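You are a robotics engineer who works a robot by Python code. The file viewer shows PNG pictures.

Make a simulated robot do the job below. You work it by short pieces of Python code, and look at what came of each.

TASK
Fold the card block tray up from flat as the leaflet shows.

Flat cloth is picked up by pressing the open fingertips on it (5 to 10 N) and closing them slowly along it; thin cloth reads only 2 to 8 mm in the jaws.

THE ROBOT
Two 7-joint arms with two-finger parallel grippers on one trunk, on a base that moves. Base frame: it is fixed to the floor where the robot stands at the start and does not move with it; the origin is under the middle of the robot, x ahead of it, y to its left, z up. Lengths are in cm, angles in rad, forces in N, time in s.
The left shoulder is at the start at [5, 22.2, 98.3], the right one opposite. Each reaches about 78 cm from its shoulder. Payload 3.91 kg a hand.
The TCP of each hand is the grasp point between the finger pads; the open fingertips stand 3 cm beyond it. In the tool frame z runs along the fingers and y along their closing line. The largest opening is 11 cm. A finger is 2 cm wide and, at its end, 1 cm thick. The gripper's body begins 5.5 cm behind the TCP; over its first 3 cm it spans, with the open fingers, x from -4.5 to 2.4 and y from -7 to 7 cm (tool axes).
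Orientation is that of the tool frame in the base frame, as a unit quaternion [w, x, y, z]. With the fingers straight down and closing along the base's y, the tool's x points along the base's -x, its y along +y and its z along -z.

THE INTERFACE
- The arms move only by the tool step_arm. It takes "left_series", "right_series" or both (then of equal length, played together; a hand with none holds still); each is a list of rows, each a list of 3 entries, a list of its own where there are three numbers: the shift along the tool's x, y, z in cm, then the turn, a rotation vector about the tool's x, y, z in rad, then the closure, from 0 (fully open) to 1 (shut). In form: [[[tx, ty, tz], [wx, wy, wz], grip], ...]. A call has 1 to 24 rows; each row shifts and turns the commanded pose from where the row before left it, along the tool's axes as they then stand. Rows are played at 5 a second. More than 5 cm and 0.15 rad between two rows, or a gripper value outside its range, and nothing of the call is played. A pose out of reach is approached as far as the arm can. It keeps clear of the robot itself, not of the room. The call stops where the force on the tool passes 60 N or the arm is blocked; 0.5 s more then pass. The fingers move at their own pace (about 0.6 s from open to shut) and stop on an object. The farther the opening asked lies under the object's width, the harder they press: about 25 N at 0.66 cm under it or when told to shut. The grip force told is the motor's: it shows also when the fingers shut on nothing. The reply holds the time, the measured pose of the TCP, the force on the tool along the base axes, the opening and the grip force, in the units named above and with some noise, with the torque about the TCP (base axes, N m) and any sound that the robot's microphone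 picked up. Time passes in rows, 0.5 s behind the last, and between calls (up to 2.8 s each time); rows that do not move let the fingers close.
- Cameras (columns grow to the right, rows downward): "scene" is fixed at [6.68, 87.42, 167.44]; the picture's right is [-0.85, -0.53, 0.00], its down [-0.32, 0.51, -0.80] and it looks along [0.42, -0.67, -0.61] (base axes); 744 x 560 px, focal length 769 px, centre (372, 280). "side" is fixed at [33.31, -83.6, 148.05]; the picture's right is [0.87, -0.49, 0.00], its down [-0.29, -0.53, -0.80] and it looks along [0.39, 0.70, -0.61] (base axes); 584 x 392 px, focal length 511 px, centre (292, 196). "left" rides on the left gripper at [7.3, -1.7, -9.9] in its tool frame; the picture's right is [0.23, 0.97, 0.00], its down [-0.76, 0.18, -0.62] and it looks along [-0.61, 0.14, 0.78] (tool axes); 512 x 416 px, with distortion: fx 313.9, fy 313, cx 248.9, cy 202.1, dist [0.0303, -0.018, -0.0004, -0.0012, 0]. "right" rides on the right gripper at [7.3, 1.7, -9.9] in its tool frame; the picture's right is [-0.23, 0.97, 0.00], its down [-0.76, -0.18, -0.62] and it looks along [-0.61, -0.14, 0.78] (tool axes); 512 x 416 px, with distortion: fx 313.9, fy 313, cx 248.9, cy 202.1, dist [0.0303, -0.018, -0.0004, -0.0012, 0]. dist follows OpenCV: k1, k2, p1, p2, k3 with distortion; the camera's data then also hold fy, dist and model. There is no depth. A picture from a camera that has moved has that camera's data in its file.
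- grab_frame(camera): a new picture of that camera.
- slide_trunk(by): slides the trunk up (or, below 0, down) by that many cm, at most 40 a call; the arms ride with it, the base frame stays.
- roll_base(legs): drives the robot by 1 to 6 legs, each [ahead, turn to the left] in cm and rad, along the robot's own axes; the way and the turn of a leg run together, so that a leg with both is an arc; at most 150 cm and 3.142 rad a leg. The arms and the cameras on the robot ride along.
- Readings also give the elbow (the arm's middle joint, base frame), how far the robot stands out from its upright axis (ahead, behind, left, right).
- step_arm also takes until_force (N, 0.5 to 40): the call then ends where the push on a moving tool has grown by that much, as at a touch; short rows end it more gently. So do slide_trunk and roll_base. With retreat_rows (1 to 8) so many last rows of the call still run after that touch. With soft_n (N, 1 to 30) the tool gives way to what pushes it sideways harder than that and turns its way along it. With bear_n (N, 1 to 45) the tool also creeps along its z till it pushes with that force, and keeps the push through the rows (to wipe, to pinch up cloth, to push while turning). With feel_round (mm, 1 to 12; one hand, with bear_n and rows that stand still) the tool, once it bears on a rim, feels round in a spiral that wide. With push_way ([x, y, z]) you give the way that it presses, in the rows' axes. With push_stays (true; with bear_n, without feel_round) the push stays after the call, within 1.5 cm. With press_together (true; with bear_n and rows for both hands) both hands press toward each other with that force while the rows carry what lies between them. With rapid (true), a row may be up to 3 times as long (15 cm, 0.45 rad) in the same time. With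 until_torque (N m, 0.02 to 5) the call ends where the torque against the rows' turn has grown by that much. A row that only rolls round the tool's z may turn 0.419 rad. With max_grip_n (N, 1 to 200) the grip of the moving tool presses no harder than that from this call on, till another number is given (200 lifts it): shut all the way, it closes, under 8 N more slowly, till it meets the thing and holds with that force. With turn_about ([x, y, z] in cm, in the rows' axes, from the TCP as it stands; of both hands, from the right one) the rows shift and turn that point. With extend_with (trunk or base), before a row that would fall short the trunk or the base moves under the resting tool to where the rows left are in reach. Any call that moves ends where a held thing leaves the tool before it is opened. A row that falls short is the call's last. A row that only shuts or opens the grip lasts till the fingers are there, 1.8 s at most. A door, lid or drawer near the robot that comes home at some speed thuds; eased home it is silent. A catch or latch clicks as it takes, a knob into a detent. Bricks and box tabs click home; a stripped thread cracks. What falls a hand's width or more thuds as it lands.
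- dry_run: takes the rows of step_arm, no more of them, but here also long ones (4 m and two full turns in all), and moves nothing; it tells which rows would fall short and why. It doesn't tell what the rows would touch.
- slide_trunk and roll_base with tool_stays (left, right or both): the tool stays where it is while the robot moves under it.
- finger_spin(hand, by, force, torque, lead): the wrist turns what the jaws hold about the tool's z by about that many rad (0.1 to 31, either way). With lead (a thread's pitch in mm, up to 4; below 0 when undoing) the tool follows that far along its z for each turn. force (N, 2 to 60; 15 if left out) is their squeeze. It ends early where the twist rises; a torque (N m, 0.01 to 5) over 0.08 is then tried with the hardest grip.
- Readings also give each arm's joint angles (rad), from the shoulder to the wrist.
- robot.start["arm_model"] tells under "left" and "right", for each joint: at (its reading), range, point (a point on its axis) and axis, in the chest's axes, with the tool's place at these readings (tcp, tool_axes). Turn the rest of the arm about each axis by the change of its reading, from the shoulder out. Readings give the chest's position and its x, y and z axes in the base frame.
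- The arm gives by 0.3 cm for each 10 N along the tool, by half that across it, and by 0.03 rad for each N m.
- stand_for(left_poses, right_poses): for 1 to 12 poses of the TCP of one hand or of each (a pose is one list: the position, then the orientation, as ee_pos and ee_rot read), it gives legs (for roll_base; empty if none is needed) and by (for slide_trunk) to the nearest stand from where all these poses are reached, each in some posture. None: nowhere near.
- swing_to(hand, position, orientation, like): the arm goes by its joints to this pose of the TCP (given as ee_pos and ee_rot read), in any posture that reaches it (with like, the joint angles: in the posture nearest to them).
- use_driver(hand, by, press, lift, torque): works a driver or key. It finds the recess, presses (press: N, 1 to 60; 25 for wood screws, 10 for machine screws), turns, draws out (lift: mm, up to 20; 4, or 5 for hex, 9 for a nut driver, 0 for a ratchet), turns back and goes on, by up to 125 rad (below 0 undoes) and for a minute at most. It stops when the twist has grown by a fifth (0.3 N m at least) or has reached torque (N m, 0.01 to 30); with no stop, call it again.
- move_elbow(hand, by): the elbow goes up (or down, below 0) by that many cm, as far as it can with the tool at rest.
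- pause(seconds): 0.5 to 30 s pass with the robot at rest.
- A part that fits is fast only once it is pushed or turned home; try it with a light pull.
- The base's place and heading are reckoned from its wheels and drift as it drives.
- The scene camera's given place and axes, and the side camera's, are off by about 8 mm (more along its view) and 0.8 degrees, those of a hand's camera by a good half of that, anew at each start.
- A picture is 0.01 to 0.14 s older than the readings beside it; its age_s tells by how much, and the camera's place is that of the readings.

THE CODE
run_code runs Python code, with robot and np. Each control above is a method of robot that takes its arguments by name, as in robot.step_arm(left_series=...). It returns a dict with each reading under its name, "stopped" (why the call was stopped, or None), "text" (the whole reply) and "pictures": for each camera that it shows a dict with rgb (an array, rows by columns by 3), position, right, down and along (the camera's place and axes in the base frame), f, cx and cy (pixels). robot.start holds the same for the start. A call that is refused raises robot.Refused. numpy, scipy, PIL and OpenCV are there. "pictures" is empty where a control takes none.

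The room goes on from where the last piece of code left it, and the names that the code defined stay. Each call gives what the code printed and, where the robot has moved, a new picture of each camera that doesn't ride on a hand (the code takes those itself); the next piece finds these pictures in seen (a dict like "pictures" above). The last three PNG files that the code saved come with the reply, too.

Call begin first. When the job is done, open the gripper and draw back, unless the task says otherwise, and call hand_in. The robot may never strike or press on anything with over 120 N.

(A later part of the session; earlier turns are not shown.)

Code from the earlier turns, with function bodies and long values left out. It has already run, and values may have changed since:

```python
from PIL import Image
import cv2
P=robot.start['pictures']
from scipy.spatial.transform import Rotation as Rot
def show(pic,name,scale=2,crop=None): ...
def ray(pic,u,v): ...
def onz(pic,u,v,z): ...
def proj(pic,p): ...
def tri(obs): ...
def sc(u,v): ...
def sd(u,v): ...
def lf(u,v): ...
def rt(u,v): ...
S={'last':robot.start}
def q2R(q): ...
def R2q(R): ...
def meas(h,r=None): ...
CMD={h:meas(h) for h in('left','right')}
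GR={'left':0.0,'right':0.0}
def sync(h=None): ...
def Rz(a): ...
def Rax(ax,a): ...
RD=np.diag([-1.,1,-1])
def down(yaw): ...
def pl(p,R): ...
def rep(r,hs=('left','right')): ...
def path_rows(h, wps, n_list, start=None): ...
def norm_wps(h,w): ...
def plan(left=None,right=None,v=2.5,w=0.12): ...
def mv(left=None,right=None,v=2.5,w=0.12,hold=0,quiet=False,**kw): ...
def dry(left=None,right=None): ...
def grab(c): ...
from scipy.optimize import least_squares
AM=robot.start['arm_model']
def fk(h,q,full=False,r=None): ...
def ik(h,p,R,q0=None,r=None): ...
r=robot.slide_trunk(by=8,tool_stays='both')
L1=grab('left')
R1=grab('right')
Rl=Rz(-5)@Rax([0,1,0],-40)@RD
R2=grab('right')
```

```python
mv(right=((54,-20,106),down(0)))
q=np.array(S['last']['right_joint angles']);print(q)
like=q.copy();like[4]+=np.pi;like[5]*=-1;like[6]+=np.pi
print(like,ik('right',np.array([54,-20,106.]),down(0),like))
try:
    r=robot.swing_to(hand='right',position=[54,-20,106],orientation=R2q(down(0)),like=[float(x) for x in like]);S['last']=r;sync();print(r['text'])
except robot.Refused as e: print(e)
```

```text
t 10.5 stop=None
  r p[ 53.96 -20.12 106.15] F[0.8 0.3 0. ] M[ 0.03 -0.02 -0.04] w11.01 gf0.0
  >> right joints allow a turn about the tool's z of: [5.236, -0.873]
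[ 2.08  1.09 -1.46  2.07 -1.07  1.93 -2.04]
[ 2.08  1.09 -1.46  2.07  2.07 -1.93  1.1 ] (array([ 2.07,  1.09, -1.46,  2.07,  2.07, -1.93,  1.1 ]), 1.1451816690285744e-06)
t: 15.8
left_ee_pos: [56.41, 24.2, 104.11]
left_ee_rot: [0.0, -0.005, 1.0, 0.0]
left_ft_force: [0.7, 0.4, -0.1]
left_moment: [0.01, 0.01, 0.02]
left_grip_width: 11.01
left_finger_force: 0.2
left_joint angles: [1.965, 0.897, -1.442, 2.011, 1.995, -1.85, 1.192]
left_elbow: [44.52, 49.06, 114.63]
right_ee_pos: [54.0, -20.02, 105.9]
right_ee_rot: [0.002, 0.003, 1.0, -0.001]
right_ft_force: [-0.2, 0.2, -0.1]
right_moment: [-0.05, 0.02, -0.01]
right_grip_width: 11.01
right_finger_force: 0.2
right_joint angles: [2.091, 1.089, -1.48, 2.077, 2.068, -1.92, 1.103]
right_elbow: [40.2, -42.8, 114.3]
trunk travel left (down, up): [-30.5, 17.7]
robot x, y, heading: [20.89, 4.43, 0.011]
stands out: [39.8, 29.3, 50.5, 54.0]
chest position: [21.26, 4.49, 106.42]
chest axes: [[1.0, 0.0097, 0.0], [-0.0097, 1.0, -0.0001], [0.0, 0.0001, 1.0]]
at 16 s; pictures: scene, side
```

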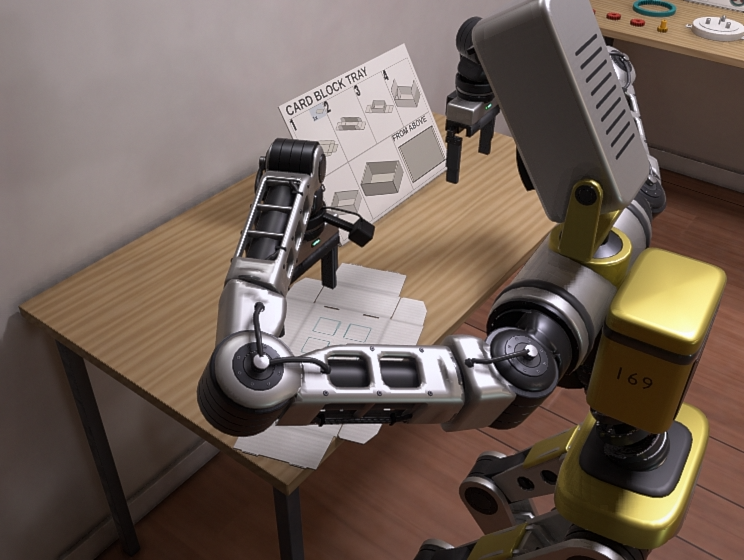

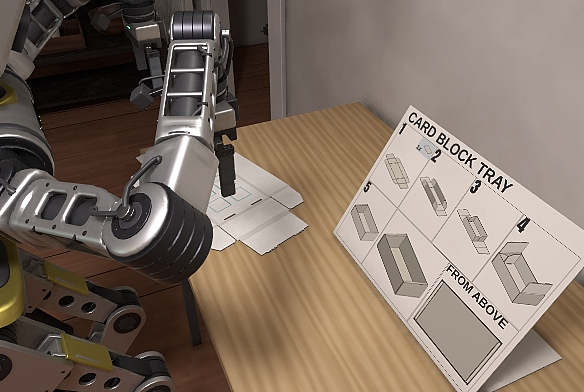

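```python
V=[]
def snap(h):
    r=robot.grab_frame(camera=h); p=r['pictures'][h]; p=dict(p); p['cam']=h
    if h in('left','right'):
        p['tcp']=meas(h,r) if h+'_ee_pos' in r else meas(h)
    return p
mv(left=((60,32,104),down(-45)),quiet=True)
for p,y in [((56,3,99),15),((62,-2,98),90),((70,6,97),140),((62,6,90),60)]:
    mv(right=(p,down(y)),hold=2,quiet=True); V.append(snap('right'))
mv(right=((58,-14,100),down(45)),quiet=True)
for p,y in [((54,12,99),0),((60,19,98),-75),((68,14,97),-130),((61,12,90),-45)]:
    mv(left=(p,down(y)),hold=2,quiet=True); V.append(snap('left'))
mv(left=((58,24,100),down(-60)))
def sheet(pics,name,cols=2,scale=1.5):
    ims=[Image.fromarray(p['rgb'] if isinstance(p,dict) else p) for p in pics]
    w,h=int(ims[0].width*scale),int(ims[0].height*scale)
    out=Image.new('RGB',(w*cols,h*((len(ims)+cols-1)//cols)))
    for i,im in enumerate(ims): out.paste(im.resize((w,h),Image.LANCZOS),(w*(i%cols),h*(i//cols)))
    out.save(name)
sheet(V[:4],'a.png');sheet(V[4:],'b.png')
print(robot.grab_frame(camera='left').keys())
```

```text
!! dev right [-0.29  0.11  0.  ] 0.008
  !! dev right [-0.31  0.21  0.18] 0.007
  !! dev right [-0.16  0.33  0.29] 0.01
  !! dev left [-0.21  0.06 -0.21] 0.005
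t 43.0 stop=None
  l p[57.79 24.06 99.79] F[-0.4 -0.2  0.3] M[ 0.03 -0.03 -0.03] w11.01 gf0.0
  >> left joints allow a turn about the tool's z of: [3.142, -2.967]
dict_keys(['stopped', 'text', 'taken', 'pictures'])
at 43 s; pictures: scene, side, a.png, b.png
```

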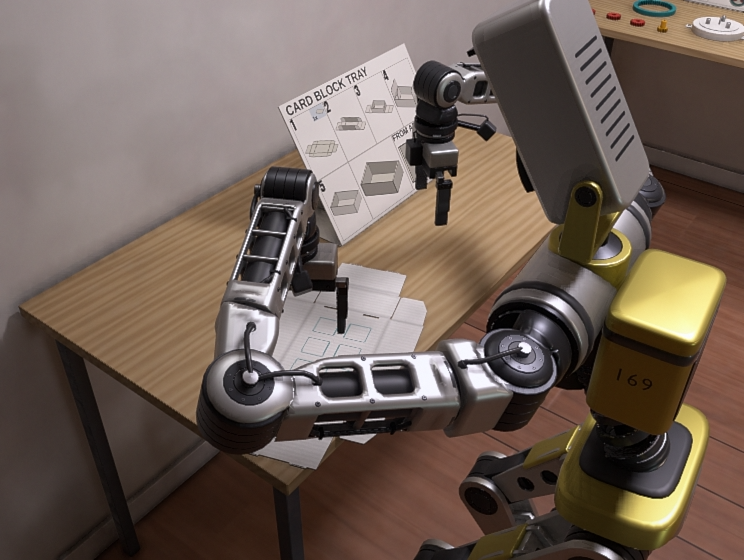

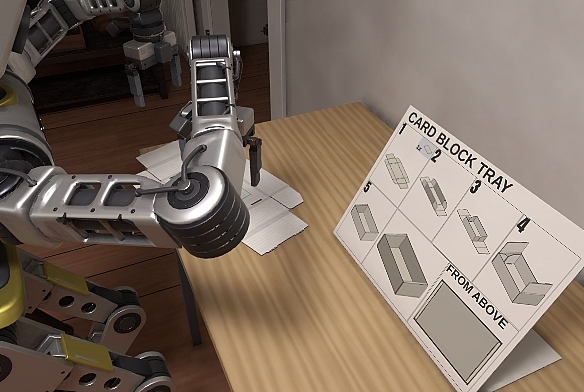

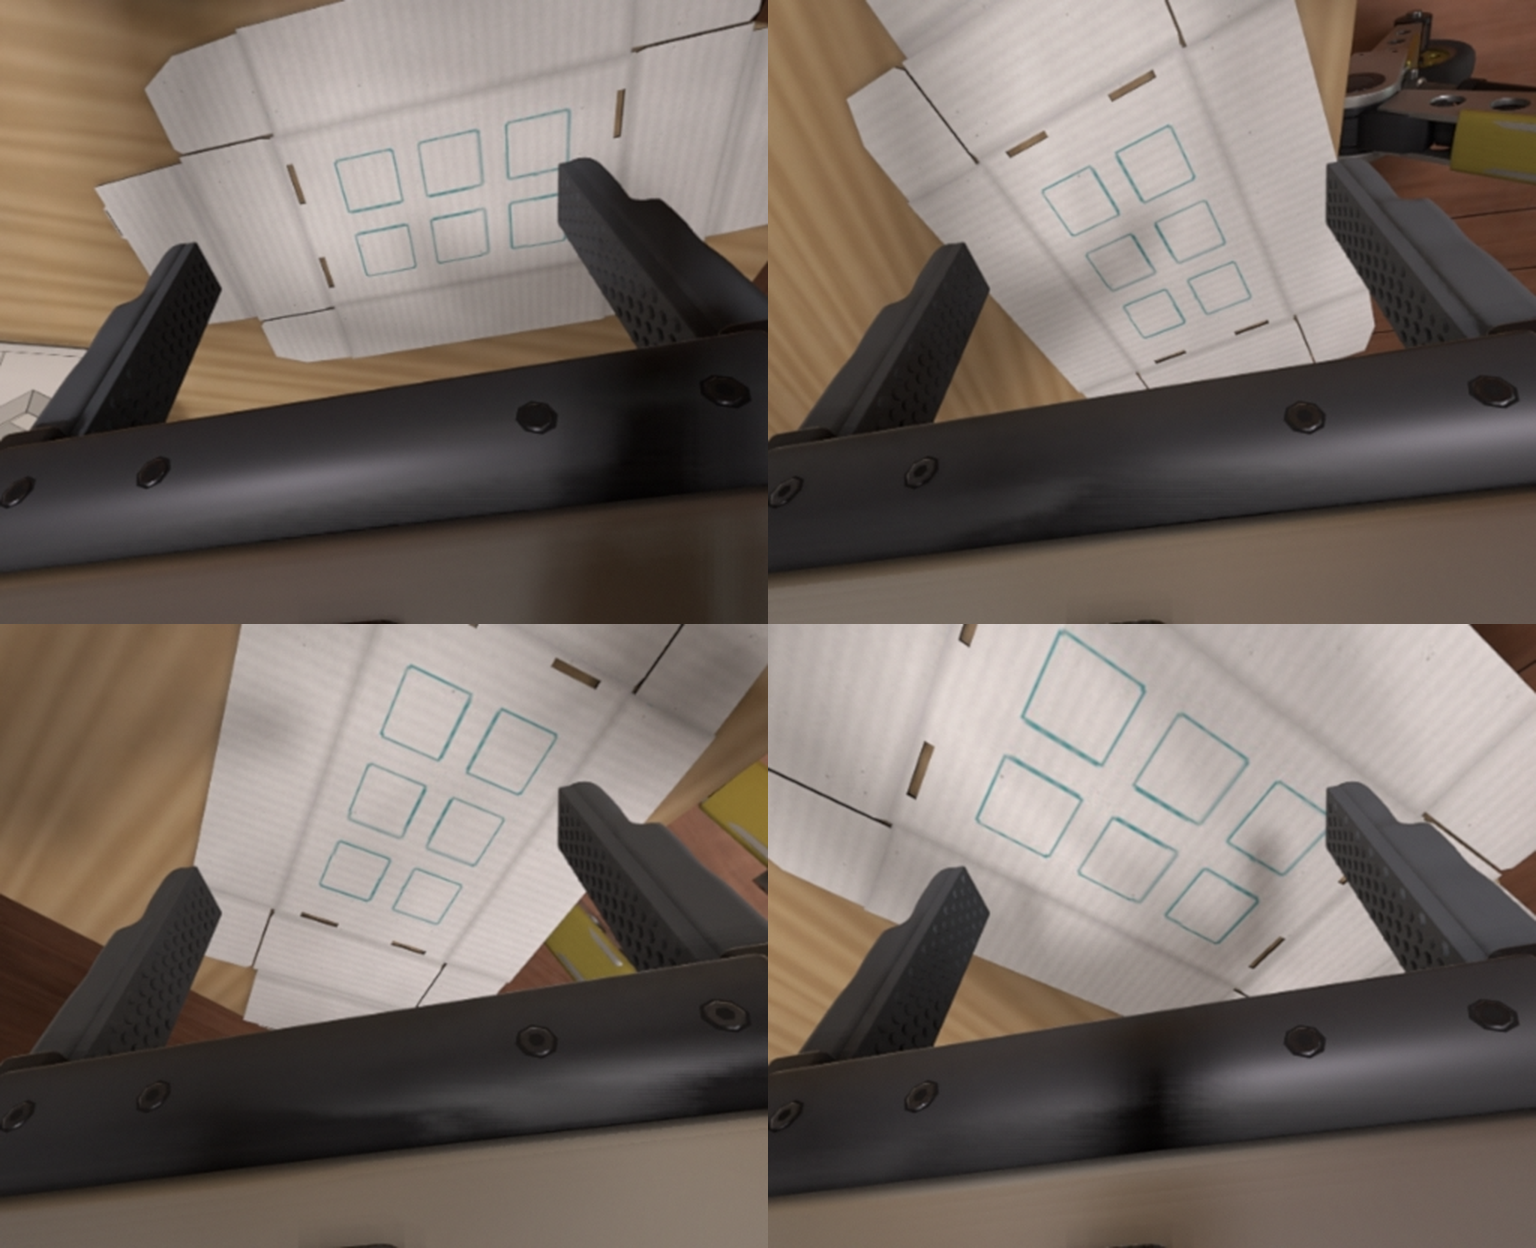

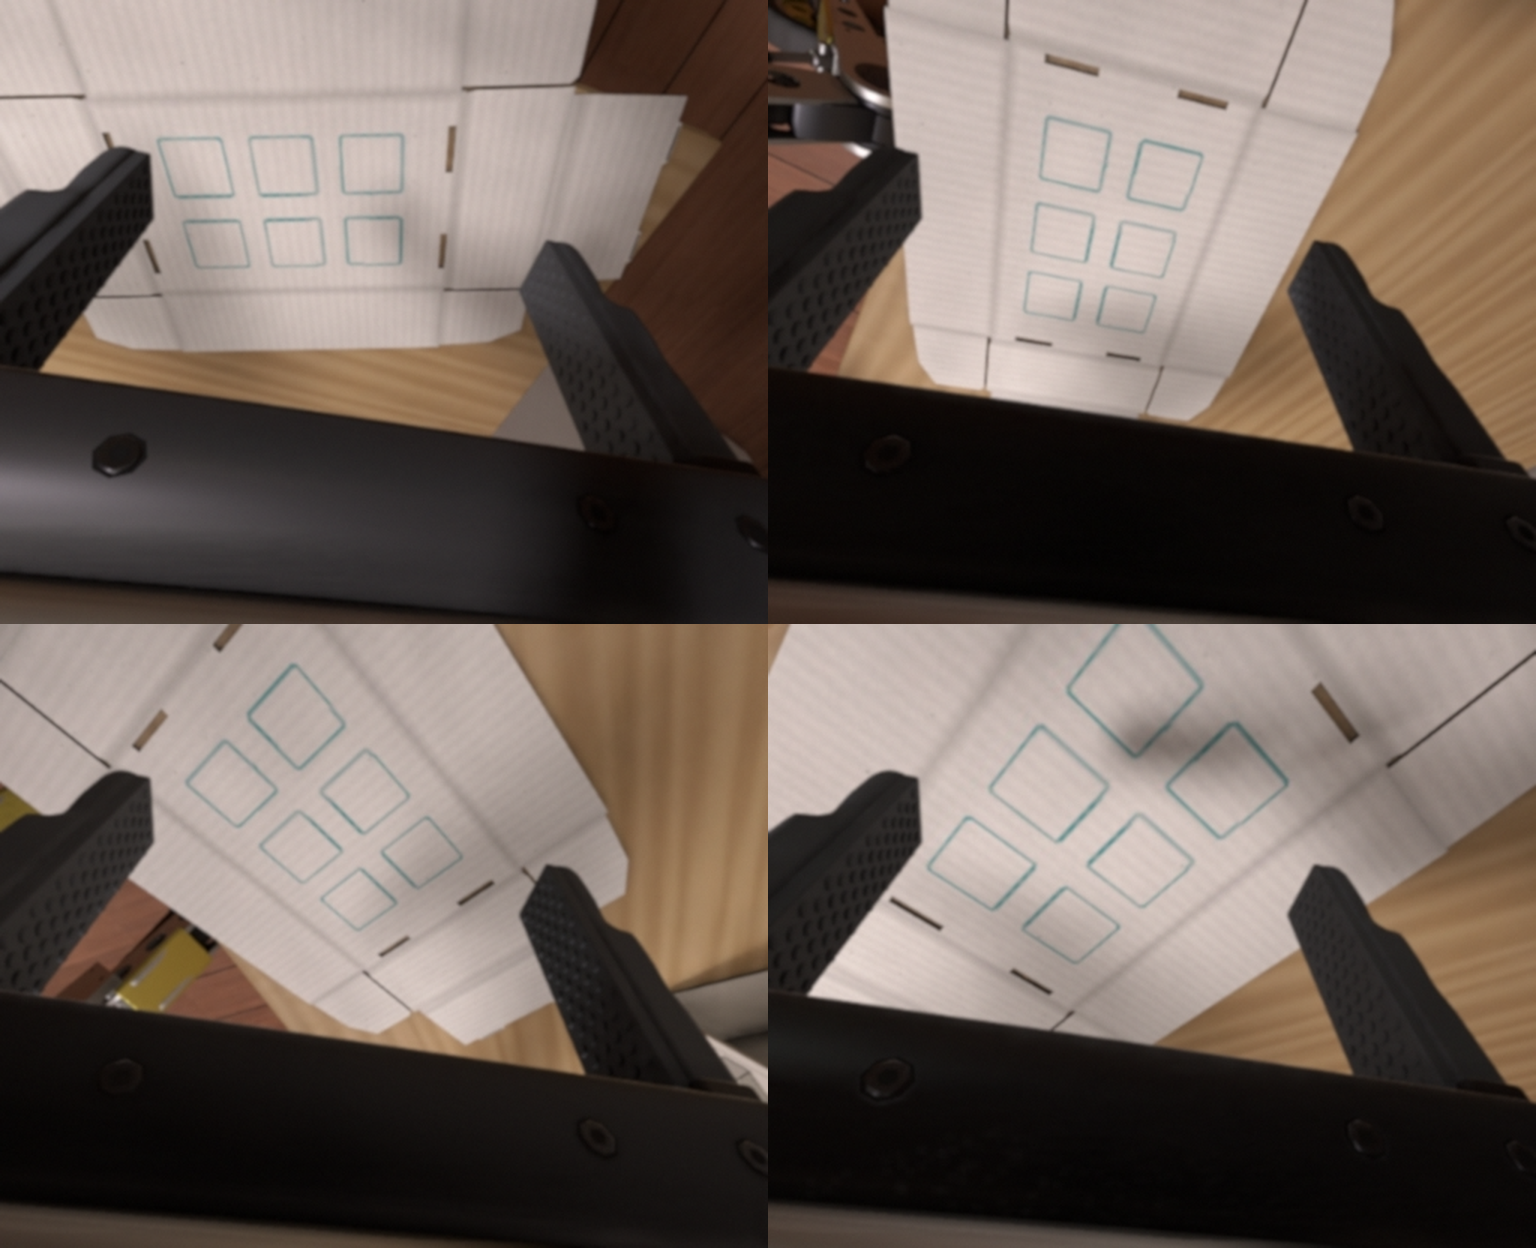

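```python
def squares(pic,up=3,thr=None):
    a=cv2.resize(pic['rgb'],None,fx=up,fy=up,interpolation=cv2.INTER_CUBIC).astype(np.float32)
    t=(a[...,1]+a[...,2])/2/(a[...,0]+8)
    t=cv2.GaussianBlur(t,(0,0),1.2)
    bg=cv2.medianBlur(np.clip(t*160,0,255).astype(np.uint8),31)/160.
    d=t-bg
    m=((d>(thr or 0.03))&(a.mean(2)>70)).astype(np.uint8)
    m=cv2.morphologyEx(m,cv2.MORPH_CLOSE,np.ones((5,5),np.uint8))
    cs,hi=cv2.findContours(m,cv2.RETR_CCOMP,cv2.CHAIN_APPROX_NONE)
    out=[]
    for c,h in zip(cs,hi[0] if hi is not None else []):
        if h[3]<0 or cv2.contourArea(c)<600: continue
        hull=cv2.convexHull(c); ap=cv2.approxPolyDP(hull,0.04*cv2.arcLength(hull,True),True)[:,0].astype(float)
        if len(ap)!=4 or cv2.contourArea(c)<0.85*cv2.contourArea(hull): continue
        from scipy.ndimage import map_coordinates
        lines=[];ok=True
        for i in range(4):
            A,B=ap[i],ap[(i+1)%4];e=(B-A)/np.linalg.norm(B-A);n=np.array([-e[1],e[0]]);ps=[]
            if n@(A-ap.mean(0))<0:n=-n
            for s in np.linspace(.15,.85,15):
                o=np.arange(-5,13.);X=A+(B-A)*s+o[:,None]*n
                w=map_coordinates(d,[X[:,1],X[:,0]],order=1);w=np.clip(w-0.3*w.max(),0,None)
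                if w.sum()>0: ps.append((X*w[:,None]).sum(0)/w.sum())
            if len(ps)<6: ok=False;break
            ps=np.array(ps);cc=ps.mean(0);nn=np.linalg.svd(ps-cc)[2][1];lines.append(np.r_[nn,-nn@cc])
        if not ok: continue
        q=np.array([np.cross(lines[i-1],lines[i]) for i in range(4)]);q=q[:,:2]/q[:,2:]
        out.append((q+.5)/up-.5)
    return out
T0=np.array([64.1,8.55,77.8,14.5])
def toT(p,T): return Rz(T[3]).T@(np.array(p)-T[:3])
def frT(p,T): return (np.array(p,float)@Rz(T[3]).T)+T[:3]
allv=V+[dict(P['scene'],cam='scene'),dict(P['side'],cam='side')]
for p in allv:
    p['sq']=squares(p,thr=0.03 if 'dist' in p else 0.015)
    print(p['cam'],len(p['sq']),[np.round(toT(onz(p,*q.mean(0),77.8),T0)[:2],1).tolist() for q in p['sq']])
print([toT(onz(V[0],*c,77.8),T0) for c in V[0]['sq'][0]])
```

```text
right 2 [[-3.5, -5.0], [-3.5, 0.7]]
right 4 [[2.1, 6.4], [-3.7, 6.4], [2.2, -5.1], [-3.7, -5.1]]
right 6 [[-3.8, 6.4], [2.0, 6.4], [-3.7, 0.6], [2.1, 0.6], [-3.7, -5.1], [2.1, -5.1]]
right 5 [[2.2, 6.5], [2.2, 0.7], [2.2, -5.0], [-3.7, 0.7], [-3.6, -5.1]]
left 1 [[-3.9, 5.5]]
left 2 [[1.3, 6.3], [-4.7, 6.3]]
left 1 [[1.6, 7.2]]
left 1 [[-4.5, -5.9]]
scene 2 [[-31.1, 13.0], [3.6, 5.4]]
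side 2 [[-0.8, 99.2], [10.2, 122.4]]
[array([-5.41, -3.04,  0.  ]), array([-1.49, -3.05,  0.  ]), array([-1.45, -7.05,  0.  ]), array([-5.41, -7.03,  0.  ])]
at 43 s; pictures: none, as the robot has not moved
```

```python
from scipy.ndimage import map_coordinates, gaussian_filter
def teal(pic):
    a=pic['rgb'].astype(np.float32)
    t=(a[...,1]+a[...,2])/2/(a[...,0]+8)
    t=cv2.GaussianBlur(t,(0,0),0.6)
    bg=cv2.medianBlur(np.clip(t*160,0,255).astype(np.uint8),11)/160.
    d=(t-bg); br=cv2.erode(cv2.medianBlur(pic['rgb'][...,2].copy(),7),np.ones((5,5),np.uint8))
    return np.clip(d,0,0.15)*(br>85)
def sqmodel(pu=5.8,pv=5.75,s=4.0,n=7):
    X=[];E=[]
    for u in(-pu/2,pu/2):
        for v in(-pv,0,pv):
            for t in np.linspace(-.35,.35,n)*s:
                for sg in(-1,1):
                    X.append([u+sg*s/2,v+t,0]);E.append([0,1,0]);X.append([u+t,v+sg*s/2,0]);E.append([1,0,0])
    return np.array(X),np.array(E,float)
def coarse(pic,T,rng=2.0,arng=3,step=0.2,astep=1):
    d=gaussian_filter(teal(pic),1.2);X,E=sqmodel(n=3);best=(-1,None)
    g=np.arange(-rng,rng+1e-6,step);G=np.stack(np.meshgrid(g,g),-1).reshape(-1,2);G=np.c_[G,np.zeros(len(G))]
    for a in np.arange(-arng,arng+1e-6,astep):
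        W=frT(X,T+[0,0,0,a])[None]+G[:,None]
        uv=fproj(pic,W.reshape(-1,3))
        s=map_coordinates(d,[uv[:,1],uv[:,0]],order=1).reshape(len(G),-1).mean(1)
        i=s.argmax()
        if s[i]>best[0]: best=(s[i],T+np.r_[G[i],a])
    return best
def fproj(pic,p):
    q=np.atleast_2d(p)-pic['position']
    z=np.maximum(q@pic['along'],0.1);x=q@pic['right']/z;y=q@pic['down']/z
    if 'dist' in pic:
        k1,k2,p1,p2,_=pic['dist'];r2=np.minimum(x*x+y*y,2.0);f=1+k1*r2+k2*r2*r2
        x,y=x*f+2*p1*x*y+p2*(r2+2*x*x),y*f+p1*(r2+2*y*y)+2*p2*x*y
    return np.stack([x*pic['f']+pic['cx'],y*pic.get('fy',pic['f'])+pic['cy']],1)
def ridge(pic,T,W=4,model=None):
    d=teal(pic);X,E=model or sqmodel()
    a=fproj(pic,frT(X,T));b=fproj(pic,frT(X+E*.1,T));e=b-a;e/=np.linalg.norm(e,axis=1)[:,None];n=np.c_[-e[:,1],e[:,0]]
    o=np.arange(-W,W+.01,.25);Q=a[:,None]+o[None,:,None]*n[:,None]
    w=sum(map_coordinates(d,[Q[...,1]+k*e[:,None,1],Q[...,0]+k*e[:,None,0]],order=1) for k in(-1,0,1))/3
    mx=w.max(1);ok=(mx>0.02)&(w[:,0]<.5*mx)&(w[:,-1]<.5*mx)
    w=np.clip(w-.4*mx[:,None],0,None)+1e-9
    return np.where(ok)[0],((Q*w[...,None]).sum(1)/w.sum(1)[:,None])[ok],n[ok]
def corr(pic,c):
    B=np.stack([pic['right'],pic['down'],pic['along']],1);o=dict(pic)
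    o['position']=np.array(pic['position'])+B@c[:3];B=B@Rot.from_rotvec(c[3:]).as_matrix()
    o['right'],o['down'],o['along']=B.T;return o
for p in allv:
    s,Tp=coarse(p,T0+[-.7,.4,0,0]);p['m']=ridge(p,Tp,W=5 if 'dist' in p else 2.5);print(p['cam'],round(s,3),Tp,len(p['m'][0]))
cams=['left','right','scene','side']
def unpack(x): return x[:4],x[4:7],{c:x[7+6*i:13+6*i] for i,c in enumerate(cams)}
def res(x):
    T,g,C=unpack(x);X,_=sqmodel(*g);out=[]
    for p in allv:
        i,m,n=p['m'];out.append(((fproj(corr(p,C[p['cam']]),frT(X[i],T))-m)*n).sum(1)*0.3)
    for c in cams: out+= [C[c][:3]/(0.4 if c in('left','right') else 1.0),C[c][3:]/(0.008 if c in('left','right') else 0.014)]
    return np.concatenate(out)
x=np.r_[T0+[-.7,.4,0,0],5.8,5.75,4,np.zeros(24)]
for it in range(3):
    s=least_squares(res,x,loss='soft_l1',f_scale=1.0,x_scale='jac');x=s.x;T,g,CAL=unpack(x)
    for p in allv: p['m']=ridge(corr(p,CAL[p['cam']]),T,W=4 if 'dist' in p else 2.5,model=sqmodel(*g))
    print(T,g,np.sqrt(np.mean(s.fun**2))/.3,[len(p['m'][0]) for p in allv])
for c in cams: print(c,CAL[c][:3],np.degrees(CAL[c][3:]))
```

```text
right 0.043 [63.4   9.15 77.8  14.5 ] 159
right 0.044 [63.2   9.15 77.8  14.5 ] 168
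right 0.05 [63.    8.95 77.8  15.5 ] 168
right 0.059 [63.2   9.15 77.8  15.5 ] 166
left 0.03 [63.4   7.95 77.8  14.5 ] 165
left 0.03 [62.4   8.55 77.8  14.5 ] 163
left 0.029 [62.4   9.55 77.8  14.5 ] 154
left 0.027 [62.8   8.55 77.8  14.5 ] 104
scene 0.024 [65.    8.35 77.8  14.5 ] 115
side 0.018 [63.8   8.35 77.8  14.5 ] 82
[63.22  8.97 78.21 15.1 ] [5.79 5.71 3.94] 0.4758194767592299 [160, 168, 168, 166, 166, 164, 168, 166, 126, 90]
[63.22  8.96 78.23 15.09] [5.79 5.71 3.94] 0.4636766473616295 [160, 168, 168, 166, 166, 164, 168, 166, 126, 87]
[63.22  8.96 78.23 15.09] [5.79 5.71 3.94] 0.4636355710275291 [160, 168, 168, 166, 166, 164, 168, 166, 126, 87]
left [0.23 0.05 0.87] [ 0.13  1.1  -0.15]
right [-0.01  0.01 -0.25] [-0.25 -0.01 -0.32]
scene [ 0.35  0.29 -0.34] [-0.12  0.27 -0.36]
side [-0.12 -0.14 -0.05] [ 0.18 -0.26 -0.07]
at 43 s; pictures: none, as the robot has not moved
```

```python
def tip(h,r=None):
    p,R=meas(h,r);return p+3*R[:,2]
pL=frT([0,4,0],T)
mv(left=((pL[0],pL[1],84),down(-75),1.0),hold=3,quiet=True)
r=mv(left=((pL[0],pL[1],79.5),),v=0.15,until_force=2.5)
r=robot.pause(seconds=0.6);S['last']=r;rep(r,['left']);print(tip('left'))
Lc=snap('left');show(Lc,'a.png')
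```

```text
!! dev left [-0.01 -0.14 -0.29] 0.003
t 49.8 stop=stopped in row 20 (left hand): the force on the tool changed by as much as was asked; the commanded pose now lies on the row's line, as far along as the tool got
  l p[62.12 12.95 81.3 ] F[-0.1  0.   0.3] M[ 0.   -0.01  0.  ] w0.01 gf19.7
  >> left joints allow a turn about the tool's z of: [2.967, -2.967]
  >> stopped in row 20 (left hand): the force on the tool changed by as much as was asked; the commanded pose now lies on the row's line, as far along as the tool got
t 50.4 stop=None
  l p[62.13 12.95 81.3 ] F[ 0.5 -0.9  0.7] M[-0.01  0.01 -0.02] w0.01 gf19.6
  >> left_mean force: [0.03, 0.15, 0.06]
  >> right_mean force: [-0.19, -0.09, 0.11]
[62.13 12.95 78.3 ]
at 50 s; pictures: scene, side, a.png
```

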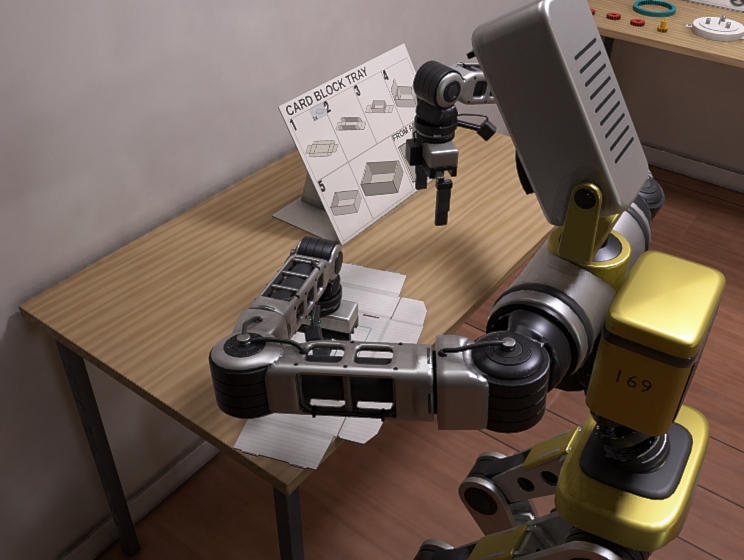

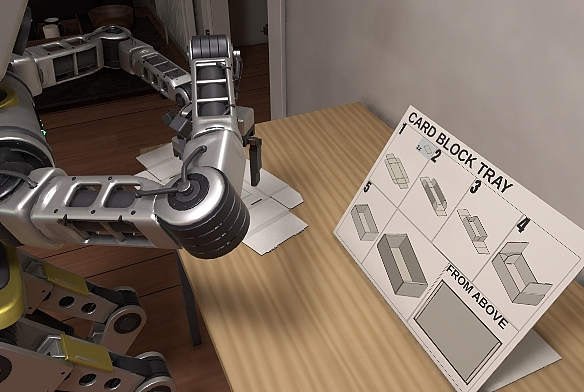

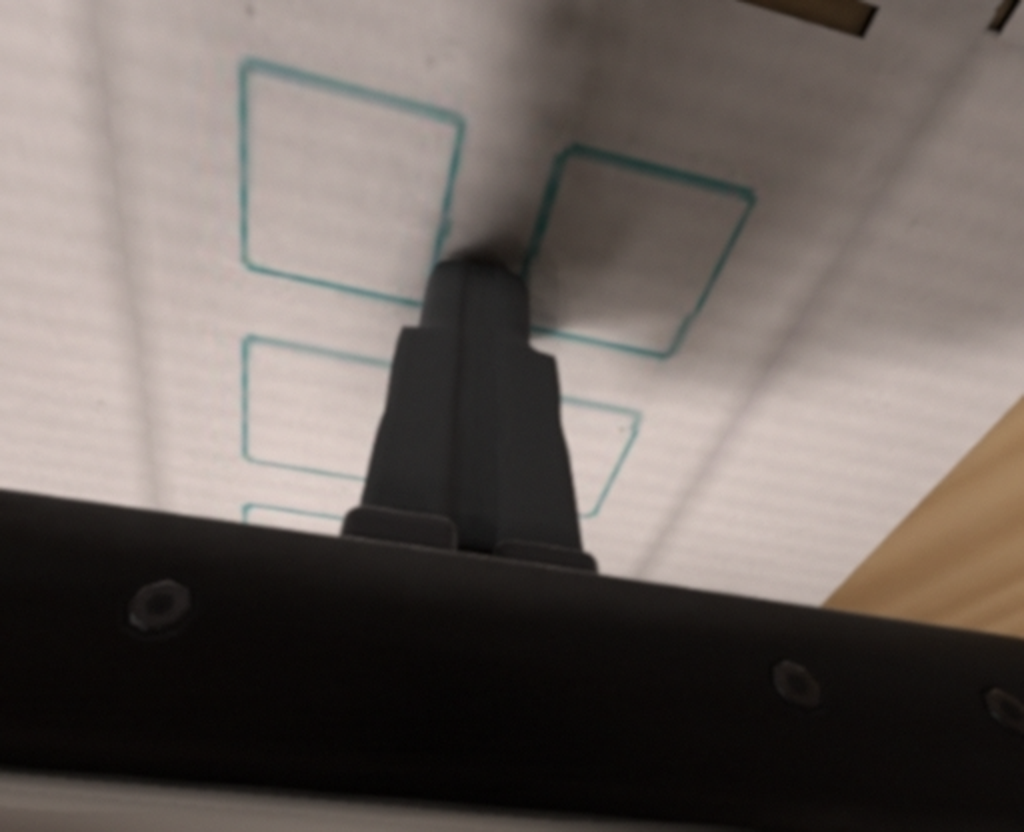

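```python
def mf(h,sec=0.6):
    r=robot.pause(seconds=sec);S['last']=r;return np.array(r[h+'_mean force'])
for dz in(-.1,-.1,-.1):
    mv(left=(CMD['left'][0]+[0,0,dz],),quiet=True);f=mf('left');print(CMD['left'][0][2]-3,tip('left'),f)
mv(left=[(CMD['left'][0]+[0,0,6],),((60,26,96),)],quiet=True)
pR=frT([0,-4,0],T)
mv(right=((pR[0],pR[1],84),down(105),1.0),hold=3,quiet=True)
r=mv(right=((pR[0],pR[1],80.5),),v=0.15,until_force=2.5)
for dz in(0,-.1,-.1,-.1):
    mv(right=(CMD['right'][0]+[0,0,dz],),quiet=True);f=mf('right');print(CMD['right'][0][2]-3,tip('right'),f)
Rc=snap('right');show(Rc,'a.png')
mv(right=(CMD['right'][0]+[0,0,8],),quiet=True)
def ortho(pic,T,ur=(-16,16),vr=(-27,27),ppc=25,z=0,cal=True):
    if cal: pic=corr(pic,CAL[pic['cam']])
    us=np.arange(ur[1],ur[0],-1/ppc);vs=np.arange(vr[1],vr[0],-1/ppc)
    U,Vv=np.meshgrid(us,vs,indexing='ij')
    uv=fproj(pic,frT(np.c_[U.ravel(),Vv.ravel(),np.full(U.size,z)],T)).astype(np.float32).reshape(*U.shape,2)
    im=cv2.remap(pic['rgb'],uv[...,0],uv[...,1],cv2.INTER_CUBIC)
    for v in range(int(vr[0]),int(vr[1])+1):
        xx=int((vr[1]-v)*ppc);cv2.line(im,(xx,0),(xx,12 if v%5 else 22),(255,0,0),1)
        if v%5==0: cv2.putText(im,str(v),(xx-8,36),0,.5,(255,0,0),1)
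    for u in range(int(ur[0]),int(ur[1])+1):
        yy=int((ur[1]-u)*ppc);cv2.line(im,(0,yy),(12 if u%5 else 22,yy),(255,0,0),1)
        if u%5==0: cv2.putText(im,str(u),(24,yy+4),0,.5,(255,0,0),1)
    return im
Image.fromarray(np.vstack([ortho(V[0],T),ortho(V[4],T)])).save('b.png')
Image.fromarray(np.vstack([ortho(allv[8],T),ortho(allv[9],T)])).save('c.png')
```

```text
78.2 [62.3  12.82 78.33] [-1.29 -0.91  2.63]
  !! dev left [ 0.19 -0.13  0.23] 0.0
78.10000000000001 [62.31 12.82 78.32] [-0.81 -0.19  4.7 ]
  !! dev left [ 0.19 -0.13  0.32] 0.0
78.00000000000001 [62.31 12.82 78.32] [-1.41  0.73  7.08]
  !! dev left [ 0.13 -0.39  0.01] 0.0
  !! dev right [-0.72  0.35  0.45] 0.007
t 63.4 stop=stopped in row 22 (right hand): the force on the tool changed by as much as was asked; the commanded pose now lies on the row's line, as far along as the tool got
  r p[63.94  5.48 81.26] F[ 0.7 -0.7 -0.1] M[-0.02 -0.02  0.  ] w0.00 gf18.1
  >> right joints allow a turn about the tool's z of: [3.491, -2.443]
  >> stopped in row 22 (right hand): the force on the tool changed by as much as was asked; the commanded pose now lies on the row's line, as far along as the tool got
78.26 [63.93  5.5  78.27] [-0.09 -0.57  0.23]
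78.16000000000001 [63.93  5.5  78.26] [-0.12  0.08  2.54]
78.06000000000002 [63.93  5.5  78.26] [-0.11 -0.54  4.62]
77.96000000000002 [63.92  5.5  78.25] [-0.43 -0.41  6.89]
at 68 s; pictures: scene, side, a.png, b.png, c.png
```

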